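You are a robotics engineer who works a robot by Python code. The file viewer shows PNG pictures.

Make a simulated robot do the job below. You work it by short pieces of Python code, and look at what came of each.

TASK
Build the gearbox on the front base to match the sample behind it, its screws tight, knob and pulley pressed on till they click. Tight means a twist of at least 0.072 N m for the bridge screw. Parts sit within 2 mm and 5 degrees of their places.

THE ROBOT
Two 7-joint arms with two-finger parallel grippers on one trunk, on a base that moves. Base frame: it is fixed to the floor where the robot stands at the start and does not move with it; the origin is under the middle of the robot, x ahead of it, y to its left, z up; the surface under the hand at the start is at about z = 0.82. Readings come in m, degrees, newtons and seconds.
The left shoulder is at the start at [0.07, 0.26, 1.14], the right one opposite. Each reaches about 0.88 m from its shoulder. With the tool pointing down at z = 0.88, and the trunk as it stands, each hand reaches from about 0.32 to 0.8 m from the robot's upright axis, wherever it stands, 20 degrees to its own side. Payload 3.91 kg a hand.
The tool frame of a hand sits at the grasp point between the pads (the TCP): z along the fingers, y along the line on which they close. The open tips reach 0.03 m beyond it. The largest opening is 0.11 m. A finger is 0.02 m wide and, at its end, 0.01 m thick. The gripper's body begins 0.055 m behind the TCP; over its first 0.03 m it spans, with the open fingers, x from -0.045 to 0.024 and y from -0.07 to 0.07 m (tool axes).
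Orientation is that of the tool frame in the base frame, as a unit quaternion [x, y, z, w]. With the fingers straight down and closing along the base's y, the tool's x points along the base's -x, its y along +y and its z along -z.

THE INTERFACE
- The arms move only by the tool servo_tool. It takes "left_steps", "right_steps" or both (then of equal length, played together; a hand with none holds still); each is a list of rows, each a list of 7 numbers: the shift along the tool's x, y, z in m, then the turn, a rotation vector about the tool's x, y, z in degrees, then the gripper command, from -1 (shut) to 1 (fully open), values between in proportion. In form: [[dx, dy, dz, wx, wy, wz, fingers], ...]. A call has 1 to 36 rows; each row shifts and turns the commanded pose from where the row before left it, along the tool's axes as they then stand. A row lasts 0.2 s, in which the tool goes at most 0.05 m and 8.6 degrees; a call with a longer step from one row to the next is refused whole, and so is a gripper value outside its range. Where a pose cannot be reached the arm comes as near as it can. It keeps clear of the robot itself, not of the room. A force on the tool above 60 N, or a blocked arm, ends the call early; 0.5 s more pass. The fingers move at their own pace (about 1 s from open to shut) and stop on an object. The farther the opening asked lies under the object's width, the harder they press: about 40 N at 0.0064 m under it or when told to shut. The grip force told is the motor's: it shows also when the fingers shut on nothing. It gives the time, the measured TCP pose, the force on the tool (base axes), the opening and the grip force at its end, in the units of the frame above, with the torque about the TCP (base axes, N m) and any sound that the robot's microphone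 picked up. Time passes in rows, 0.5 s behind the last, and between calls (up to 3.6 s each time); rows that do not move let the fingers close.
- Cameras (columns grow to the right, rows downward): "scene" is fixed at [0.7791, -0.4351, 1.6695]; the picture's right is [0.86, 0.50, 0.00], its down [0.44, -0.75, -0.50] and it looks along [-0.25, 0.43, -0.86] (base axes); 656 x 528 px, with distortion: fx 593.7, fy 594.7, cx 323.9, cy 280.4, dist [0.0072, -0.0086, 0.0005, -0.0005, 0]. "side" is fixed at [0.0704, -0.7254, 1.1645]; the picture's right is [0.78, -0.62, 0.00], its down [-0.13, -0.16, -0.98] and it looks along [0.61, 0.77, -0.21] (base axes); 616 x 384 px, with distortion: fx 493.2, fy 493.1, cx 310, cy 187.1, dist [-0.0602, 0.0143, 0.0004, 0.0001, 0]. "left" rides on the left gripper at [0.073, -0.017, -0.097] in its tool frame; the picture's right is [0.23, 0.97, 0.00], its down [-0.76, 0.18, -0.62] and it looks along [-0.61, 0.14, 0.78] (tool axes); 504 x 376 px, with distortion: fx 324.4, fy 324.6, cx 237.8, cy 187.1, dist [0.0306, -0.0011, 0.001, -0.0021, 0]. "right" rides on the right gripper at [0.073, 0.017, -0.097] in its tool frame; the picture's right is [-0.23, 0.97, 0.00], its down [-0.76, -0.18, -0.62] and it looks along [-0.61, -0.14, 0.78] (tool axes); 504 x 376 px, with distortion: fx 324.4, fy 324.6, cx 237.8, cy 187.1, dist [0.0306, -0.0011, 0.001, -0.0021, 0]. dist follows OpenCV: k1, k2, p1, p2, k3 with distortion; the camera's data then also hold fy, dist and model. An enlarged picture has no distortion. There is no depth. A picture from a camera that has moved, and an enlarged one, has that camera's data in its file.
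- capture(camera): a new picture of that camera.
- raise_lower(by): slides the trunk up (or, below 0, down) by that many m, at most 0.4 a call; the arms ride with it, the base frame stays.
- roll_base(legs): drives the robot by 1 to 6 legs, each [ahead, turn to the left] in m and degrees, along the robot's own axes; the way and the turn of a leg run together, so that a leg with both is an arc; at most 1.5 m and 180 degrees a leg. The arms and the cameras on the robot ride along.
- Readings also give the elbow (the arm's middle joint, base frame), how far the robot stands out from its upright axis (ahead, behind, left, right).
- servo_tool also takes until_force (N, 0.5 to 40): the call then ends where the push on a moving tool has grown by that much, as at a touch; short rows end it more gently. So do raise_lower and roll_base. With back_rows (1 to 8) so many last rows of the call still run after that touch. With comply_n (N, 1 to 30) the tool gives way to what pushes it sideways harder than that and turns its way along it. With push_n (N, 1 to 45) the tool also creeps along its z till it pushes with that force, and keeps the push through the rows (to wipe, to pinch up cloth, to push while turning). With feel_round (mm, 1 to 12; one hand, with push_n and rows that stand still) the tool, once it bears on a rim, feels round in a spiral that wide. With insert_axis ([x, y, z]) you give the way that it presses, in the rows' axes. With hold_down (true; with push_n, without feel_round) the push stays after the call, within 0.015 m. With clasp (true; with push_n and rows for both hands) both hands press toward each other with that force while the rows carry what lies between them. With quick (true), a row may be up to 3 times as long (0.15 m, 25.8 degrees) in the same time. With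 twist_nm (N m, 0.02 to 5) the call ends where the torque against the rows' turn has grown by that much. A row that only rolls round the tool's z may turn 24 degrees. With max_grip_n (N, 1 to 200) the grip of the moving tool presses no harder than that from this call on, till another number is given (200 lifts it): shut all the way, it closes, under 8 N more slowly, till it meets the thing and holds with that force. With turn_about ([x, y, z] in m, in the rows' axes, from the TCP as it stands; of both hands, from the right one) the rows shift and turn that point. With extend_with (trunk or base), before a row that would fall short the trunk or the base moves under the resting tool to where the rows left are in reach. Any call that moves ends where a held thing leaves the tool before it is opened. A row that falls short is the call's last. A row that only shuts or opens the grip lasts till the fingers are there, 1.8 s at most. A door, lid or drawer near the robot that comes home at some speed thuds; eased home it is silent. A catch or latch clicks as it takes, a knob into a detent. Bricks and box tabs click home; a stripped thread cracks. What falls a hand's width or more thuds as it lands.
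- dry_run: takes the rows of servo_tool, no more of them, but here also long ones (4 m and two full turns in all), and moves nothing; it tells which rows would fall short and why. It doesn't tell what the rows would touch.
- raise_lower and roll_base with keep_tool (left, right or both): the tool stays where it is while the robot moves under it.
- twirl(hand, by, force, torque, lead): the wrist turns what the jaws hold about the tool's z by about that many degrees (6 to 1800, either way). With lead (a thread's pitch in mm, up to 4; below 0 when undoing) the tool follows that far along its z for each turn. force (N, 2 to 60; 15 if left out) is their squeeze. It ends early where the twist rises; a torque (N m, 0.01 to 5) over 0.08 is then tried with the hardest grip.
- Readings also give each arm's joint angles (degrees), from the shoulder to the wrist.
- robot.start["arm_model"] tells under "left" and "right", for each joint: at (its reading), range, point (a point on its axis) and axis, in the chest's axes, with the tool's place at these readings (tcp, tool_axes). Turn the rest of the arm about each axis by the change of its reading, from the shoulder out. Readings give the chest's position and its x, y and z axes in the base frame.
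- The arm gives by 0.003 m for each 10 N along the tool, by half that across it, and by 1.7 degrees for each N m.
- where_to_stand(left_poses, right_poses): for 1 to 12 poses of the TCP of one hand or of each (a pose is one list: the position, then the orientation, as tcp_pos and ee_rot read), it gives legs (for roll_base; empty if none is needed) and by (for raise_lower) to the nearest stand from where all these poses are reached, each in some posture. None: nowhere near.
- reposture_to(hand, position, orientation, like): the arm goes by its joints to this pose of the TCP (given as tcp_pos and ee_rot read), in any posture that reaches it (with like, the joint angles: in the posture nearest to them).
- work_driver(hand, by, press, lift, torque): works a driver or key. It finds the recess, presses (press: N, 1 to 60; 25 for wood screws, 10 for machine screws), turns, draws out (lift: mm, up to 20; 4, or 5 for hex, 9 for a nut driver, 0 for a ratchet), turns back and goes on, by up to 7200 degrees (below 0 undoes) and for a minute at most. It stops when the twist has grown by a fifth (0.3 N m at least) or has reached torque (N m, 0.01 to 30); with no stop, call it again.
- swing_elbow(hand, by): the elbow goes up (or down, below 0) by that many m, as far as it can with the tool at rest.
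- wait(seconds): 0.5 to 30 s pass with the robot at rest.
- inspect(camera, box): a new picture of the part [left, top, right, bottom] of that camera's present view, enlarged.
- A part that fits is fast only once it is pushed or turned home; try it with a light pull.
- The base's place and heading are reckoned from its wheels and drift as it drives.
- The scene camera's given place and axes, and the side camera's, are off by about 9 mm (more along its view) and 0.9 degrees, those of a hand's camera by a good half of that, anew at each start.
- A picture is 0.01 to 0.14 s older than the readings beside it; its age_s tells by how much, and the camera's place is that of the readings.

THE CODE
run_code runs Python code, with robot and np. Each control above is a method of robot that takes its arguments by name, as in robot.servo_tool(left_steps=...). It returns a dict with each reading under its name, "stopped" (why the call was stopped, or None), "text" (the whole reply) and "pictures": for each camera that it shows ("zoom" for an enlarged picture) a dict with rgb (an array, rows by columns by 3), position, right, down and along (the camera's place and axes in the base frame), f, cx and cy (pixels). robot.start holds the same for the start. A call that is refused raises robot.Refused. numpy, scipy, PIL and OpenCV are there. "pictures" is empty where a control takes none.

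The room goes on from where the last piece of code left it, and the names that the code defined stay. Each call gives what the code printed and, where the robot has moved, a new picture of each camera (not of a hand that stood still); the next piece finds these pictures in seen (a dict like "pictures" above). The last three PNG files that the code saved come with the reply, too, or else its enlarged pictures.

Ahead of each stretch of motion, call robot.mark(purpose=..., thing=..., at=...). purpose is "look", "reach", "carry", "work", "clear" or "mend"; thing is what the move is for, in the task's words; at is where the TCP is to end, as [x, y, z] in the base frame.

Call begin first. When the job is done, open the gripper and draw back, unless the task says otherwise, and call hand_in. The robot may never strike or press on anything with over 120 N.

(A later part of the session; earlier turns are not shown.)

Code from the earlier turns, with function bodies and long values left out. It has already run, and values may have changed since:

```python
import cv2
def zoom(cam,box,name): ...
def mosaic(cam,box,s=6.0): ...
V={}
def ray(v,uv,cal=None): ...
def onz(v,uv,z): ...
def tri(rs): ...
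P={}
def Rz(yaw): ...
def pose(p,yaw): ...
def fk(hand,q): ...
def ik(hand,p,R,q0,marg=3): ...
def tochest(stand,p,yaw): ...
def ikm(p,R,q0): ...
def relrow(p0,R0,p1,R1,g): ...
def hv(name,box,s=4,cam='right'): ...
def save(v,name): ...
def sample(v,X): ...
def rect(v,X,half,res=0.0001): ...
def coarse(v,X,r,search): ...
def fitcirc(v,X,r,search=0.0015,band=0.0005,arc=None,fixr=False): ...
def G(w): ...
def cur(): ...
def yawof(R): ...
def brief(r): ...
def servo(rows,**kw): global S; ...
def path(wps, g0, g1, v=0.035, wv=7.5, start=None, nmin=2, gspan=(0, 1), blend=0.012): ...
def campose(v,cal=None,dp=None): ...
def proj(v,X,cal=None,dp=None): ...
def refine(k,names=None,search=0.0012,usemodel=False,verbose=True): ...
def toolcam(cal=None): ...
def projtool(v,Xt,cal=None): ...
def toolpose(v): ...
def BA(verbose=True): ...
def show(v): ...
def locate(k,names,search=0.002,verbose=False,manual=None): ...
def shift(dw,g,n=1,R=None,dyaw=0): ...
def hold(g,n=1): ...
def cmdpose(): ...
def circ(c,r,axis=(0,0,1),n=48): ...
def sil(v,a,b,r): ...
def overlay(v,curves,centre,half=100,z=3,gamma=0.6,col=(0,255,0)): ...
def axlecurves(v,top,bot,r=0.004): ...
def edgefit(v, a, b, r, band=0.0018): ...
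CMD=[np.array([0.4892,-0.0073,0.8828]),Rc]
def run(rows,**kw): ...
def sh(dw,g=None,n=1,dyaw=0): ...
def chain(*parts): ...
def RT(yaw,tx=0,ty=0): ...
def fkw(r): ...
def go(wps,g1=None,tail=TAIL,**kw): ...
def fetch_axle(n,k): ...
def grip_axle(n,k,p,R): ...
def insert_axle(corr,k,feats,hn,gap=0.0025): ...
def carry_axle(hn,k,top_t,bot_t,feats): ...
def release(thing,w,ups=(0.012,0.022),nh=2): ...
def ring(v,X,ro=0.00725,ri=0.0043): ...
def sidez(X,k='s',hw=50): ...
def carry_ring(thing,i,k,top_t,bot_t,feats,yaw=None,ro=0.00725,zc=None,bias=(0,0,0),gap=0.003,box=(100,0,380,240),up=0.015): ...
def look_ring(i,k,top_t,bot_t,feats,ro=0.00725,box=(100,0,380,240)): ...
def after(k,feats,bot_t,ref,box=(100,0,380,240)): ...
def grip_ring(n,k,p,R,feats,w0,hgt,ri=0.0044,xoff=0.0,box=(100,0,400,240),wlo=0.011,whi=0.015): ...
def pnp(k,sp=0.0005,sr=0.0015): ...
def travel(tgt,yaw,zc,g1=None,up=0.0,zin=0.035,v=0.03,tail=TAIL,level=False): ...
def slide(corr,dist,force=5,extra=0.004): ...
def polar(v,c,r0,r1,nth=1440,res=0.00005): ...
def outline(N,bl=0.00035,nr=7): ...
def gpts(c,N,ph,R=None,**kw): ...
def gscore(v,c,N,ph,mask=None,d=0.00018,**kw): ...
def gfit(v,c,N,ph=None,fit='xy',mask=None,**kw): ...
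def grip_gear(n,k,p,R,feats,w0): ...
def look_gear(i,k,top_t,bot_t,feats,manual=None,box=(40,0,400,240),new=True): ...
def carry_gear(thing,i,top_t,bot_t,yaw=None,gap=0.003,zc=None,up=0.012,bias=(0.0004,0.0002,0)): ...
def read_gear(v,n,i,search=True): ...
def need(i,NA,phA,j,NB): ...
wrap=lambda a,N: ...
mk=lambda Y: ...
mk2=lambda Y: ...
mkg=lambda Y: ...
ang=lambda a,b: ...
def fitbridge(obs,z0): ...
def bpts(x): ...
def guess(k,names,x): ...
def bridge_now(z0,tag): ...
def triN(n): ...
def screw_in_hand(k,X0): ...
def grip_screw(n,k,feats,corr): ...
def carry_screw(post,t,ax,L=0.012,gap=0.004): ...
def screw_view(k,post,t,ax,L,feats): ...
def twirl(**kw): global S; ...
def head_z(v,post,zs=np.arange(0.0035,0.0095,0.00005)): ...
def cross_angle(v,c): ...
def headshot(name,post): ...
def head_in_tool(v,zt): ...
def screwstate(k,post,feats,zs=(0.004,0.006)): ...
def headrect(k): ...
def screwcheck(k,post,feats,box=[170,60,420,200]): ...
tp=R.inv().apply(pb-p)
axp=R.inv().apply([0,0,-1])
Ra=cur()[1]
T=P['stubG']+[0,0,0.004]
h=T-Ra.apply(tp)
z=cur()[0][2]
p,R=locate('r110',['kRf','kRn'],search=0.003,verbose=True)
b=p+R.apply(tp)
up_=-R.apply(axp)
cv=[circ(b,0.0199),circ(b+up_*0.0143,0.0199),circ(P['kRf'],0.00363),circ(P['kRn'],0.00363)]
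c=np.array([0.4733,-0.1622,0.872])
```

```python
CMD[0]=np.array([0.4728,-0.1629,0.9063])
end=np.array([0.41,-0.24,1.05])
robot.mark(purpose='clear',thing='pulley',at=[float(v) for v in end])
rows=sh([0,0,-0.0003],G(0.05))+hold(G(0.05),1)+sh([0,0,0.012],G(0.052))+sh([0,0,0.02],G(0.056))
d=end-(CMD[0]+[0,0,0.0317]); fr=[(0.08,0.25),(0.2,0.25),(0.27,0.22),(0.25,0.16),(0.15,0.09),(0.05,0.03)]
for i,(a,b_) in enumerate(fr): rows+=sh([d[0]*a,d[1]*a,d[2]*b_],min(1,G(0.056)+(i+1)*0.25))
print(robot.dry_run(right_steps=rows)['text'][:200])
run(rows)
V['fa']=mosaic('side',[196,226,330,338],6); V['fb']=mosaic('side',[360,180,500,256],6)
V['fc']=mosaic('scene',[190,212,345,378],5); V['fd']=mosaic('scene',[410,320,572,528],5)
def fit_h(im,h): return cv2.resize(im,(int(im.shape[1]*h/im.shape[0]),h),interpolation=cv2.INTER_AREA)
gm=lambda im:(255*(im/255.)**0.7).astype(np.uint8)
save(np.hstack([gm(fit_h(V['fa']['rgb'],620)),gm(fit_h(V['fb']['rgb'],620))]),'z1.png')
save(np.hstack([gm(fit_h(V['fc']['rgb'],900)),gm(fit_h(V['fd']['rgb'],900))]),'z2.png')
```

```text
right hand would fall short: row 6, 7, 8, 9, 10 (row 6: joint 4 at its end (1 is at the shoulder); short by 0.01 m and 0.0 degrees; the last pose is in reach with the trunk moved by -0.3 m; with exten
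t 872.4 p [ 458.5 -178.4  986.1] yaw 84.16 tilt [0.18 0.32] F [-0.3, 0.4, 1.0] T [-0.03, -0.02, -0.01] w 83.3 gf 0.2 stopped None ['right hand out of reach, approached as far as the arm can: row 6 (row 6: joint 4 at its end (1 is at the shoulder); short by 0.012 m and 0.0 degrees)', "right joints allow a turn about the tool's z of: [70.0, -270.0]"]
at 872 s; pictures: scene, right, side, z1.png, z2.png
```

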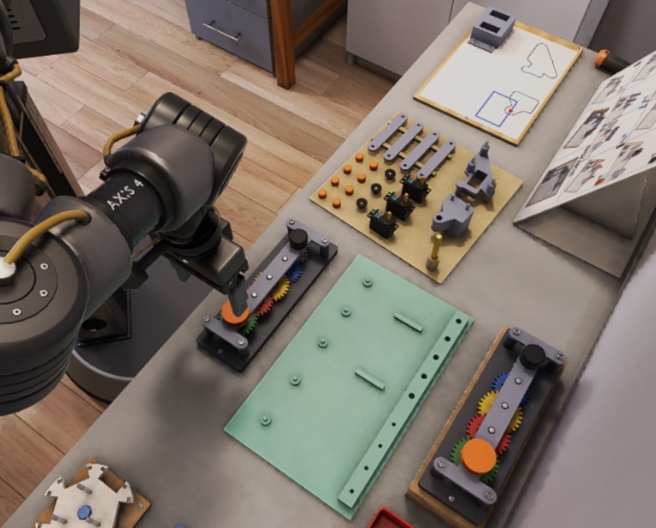

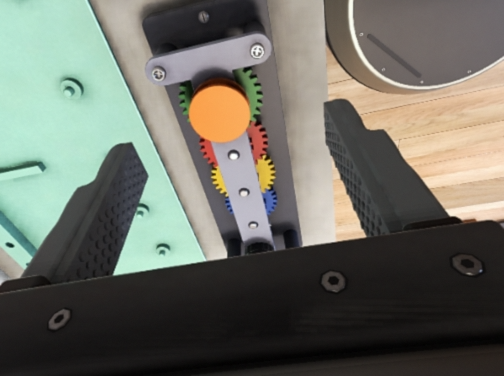

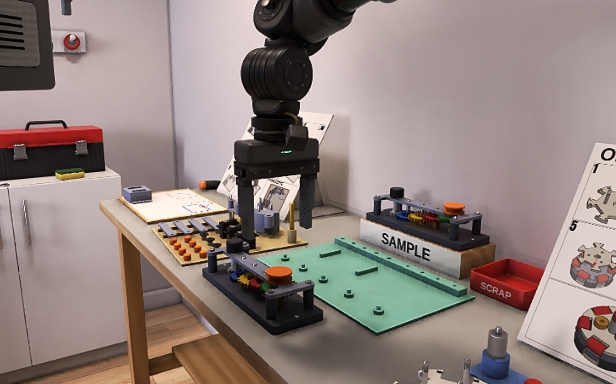

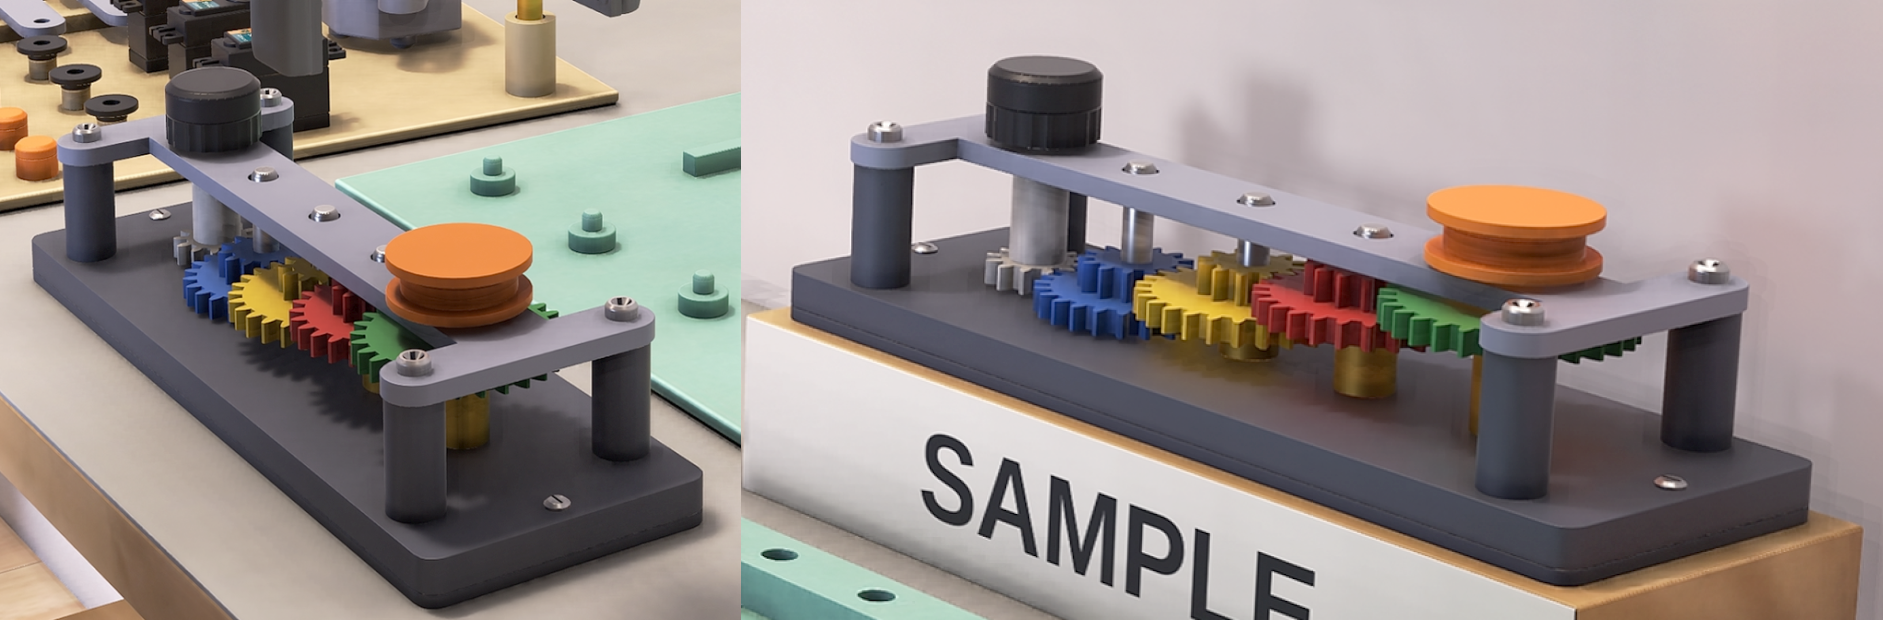

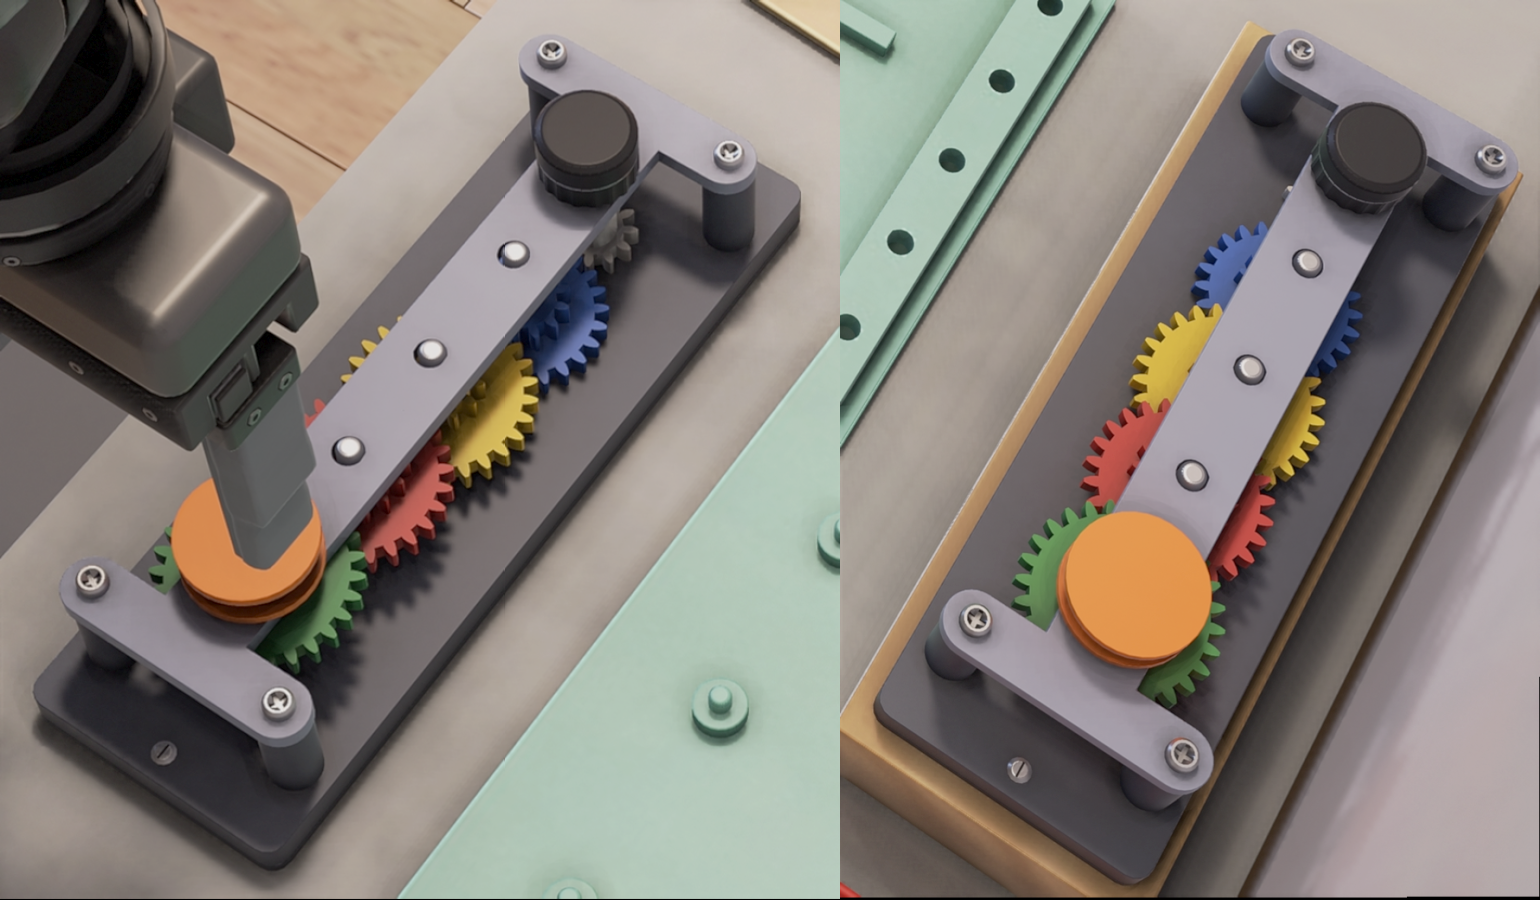

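```python
robot.mark(purpose='clear',thing='gearbox',at=[0.4585,-0.178,1.056])
r=robot.raise_lower(by=0.07); S=r; brief(r)
V['fa']=mosaic('side',[196,226,330,338],6); V['fc']=mosaic('scene',[190,212,345,378],5)
for n in('Ln','Lf','Rn','Rf'):
    z,sc=head_z(V['fa'],n); X,rr,e=fitcirc(V['fc'],P['P'+n]+[0,0,0.010],0.00363,0.001,0.0004)
    print(n,'head top over bridge',round(z*1000,2),round(sc,1),'off post',np.round((X-P['P'+n])[:2]*1000,2))
def top(c,r0,zs,band=0.0009):
    best=None
    for z in zs:
        A=fitcirc(V['fa'],[c[0],c[1],z],r0,0,band,fixr=True)[0]; B=fitcirc(V['fc'],[c[0],c[1],z],r0,0.001,band)[0]
        d=np.linalg.norm(A-B)+np.linalg.norm(A[:2]-c[:2])
        if best is None or d<best[0]: best=(d,z,A,B)
    print(np.round(best[2]*1000,1),np.round(best[3]*1000,1)); return best[3]
K=top(P['stubW'],0.0127,np.arange(0.891,0.896,0.00025)); U=top(P['stubG'],0.0199,np.arange(0.887,0.892,0.00025))
cv=[circ(K,0.0125),circ(U,0.0199)]+[circ(P['P'+n]+[0,0,0.010],0.00363) for n in('Ln','Lf','Rn','Rf')]
c=np.array([0.481,-0.087,0.865])
save(np.hstack([overlay(V['fa'],cv,proj(V['fa'],c)+[40,30],380,1.1),overlay(V['fc'],cv,c,418,1.0)]),'z1.png')
```

```text
t 873.9 p [ 459.8 -178.2 1054.9] yaw 84.25 tilt [0.02 0.32] F [0.4, -0.5, 0.7] T [0.0, -0.01, 0.0] w 83.3 gf 0.1 stopped None []
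Ln head top over bridge 3.95 2.6 off post [-0.04 -0.08]
Lf head top over bridge 3.95 2.8 off post [-0.04 -0.07]
Rn head top over bridge 4.1 6.8 off post [-0.05 -0.06]
Rf head top over bridge 4.05 5.3 off post [-0.1   0.02]
[489.5  -7.2 894.2] [489.   -7.3 894.2]
[ 472.6 -162.2  889. ] [ 472.5 -162.3  889. ]
at 874 s; pictures: scene, right, left, side, z1.png
```

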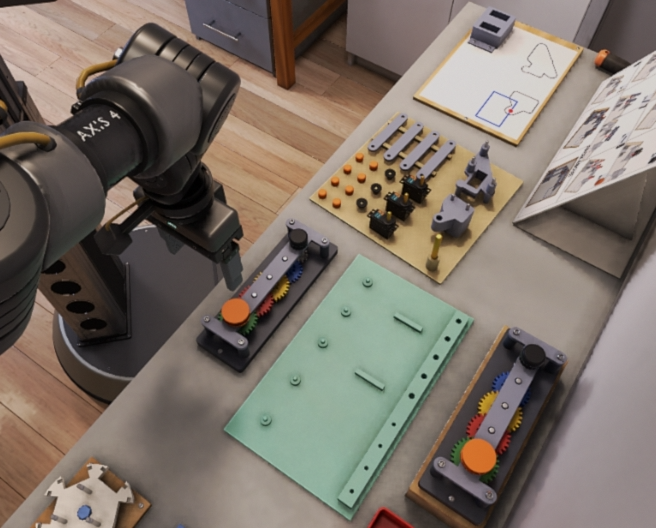

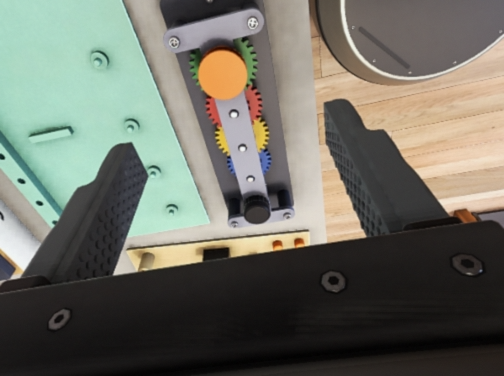

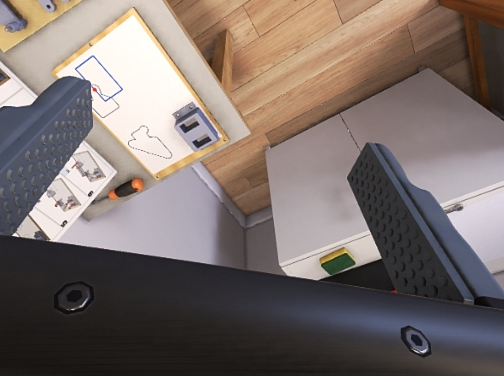

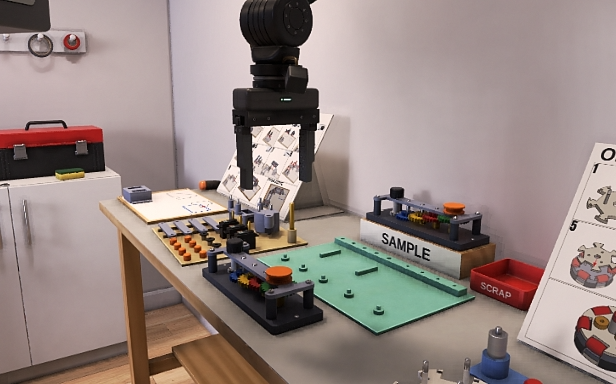

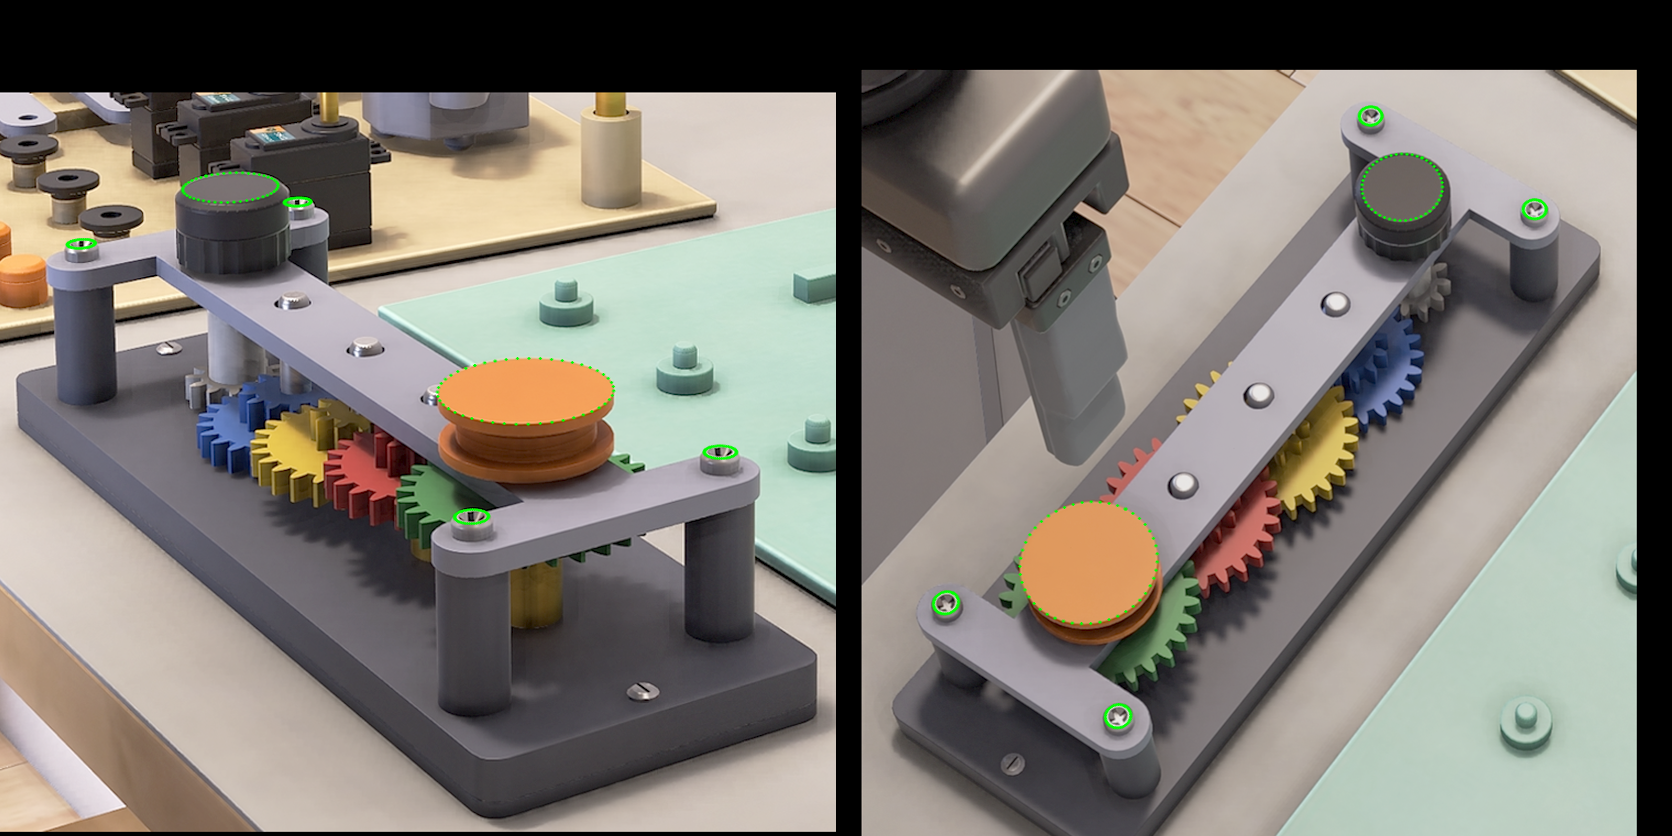

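Request:
hand_in()

```text
Handed in.
```

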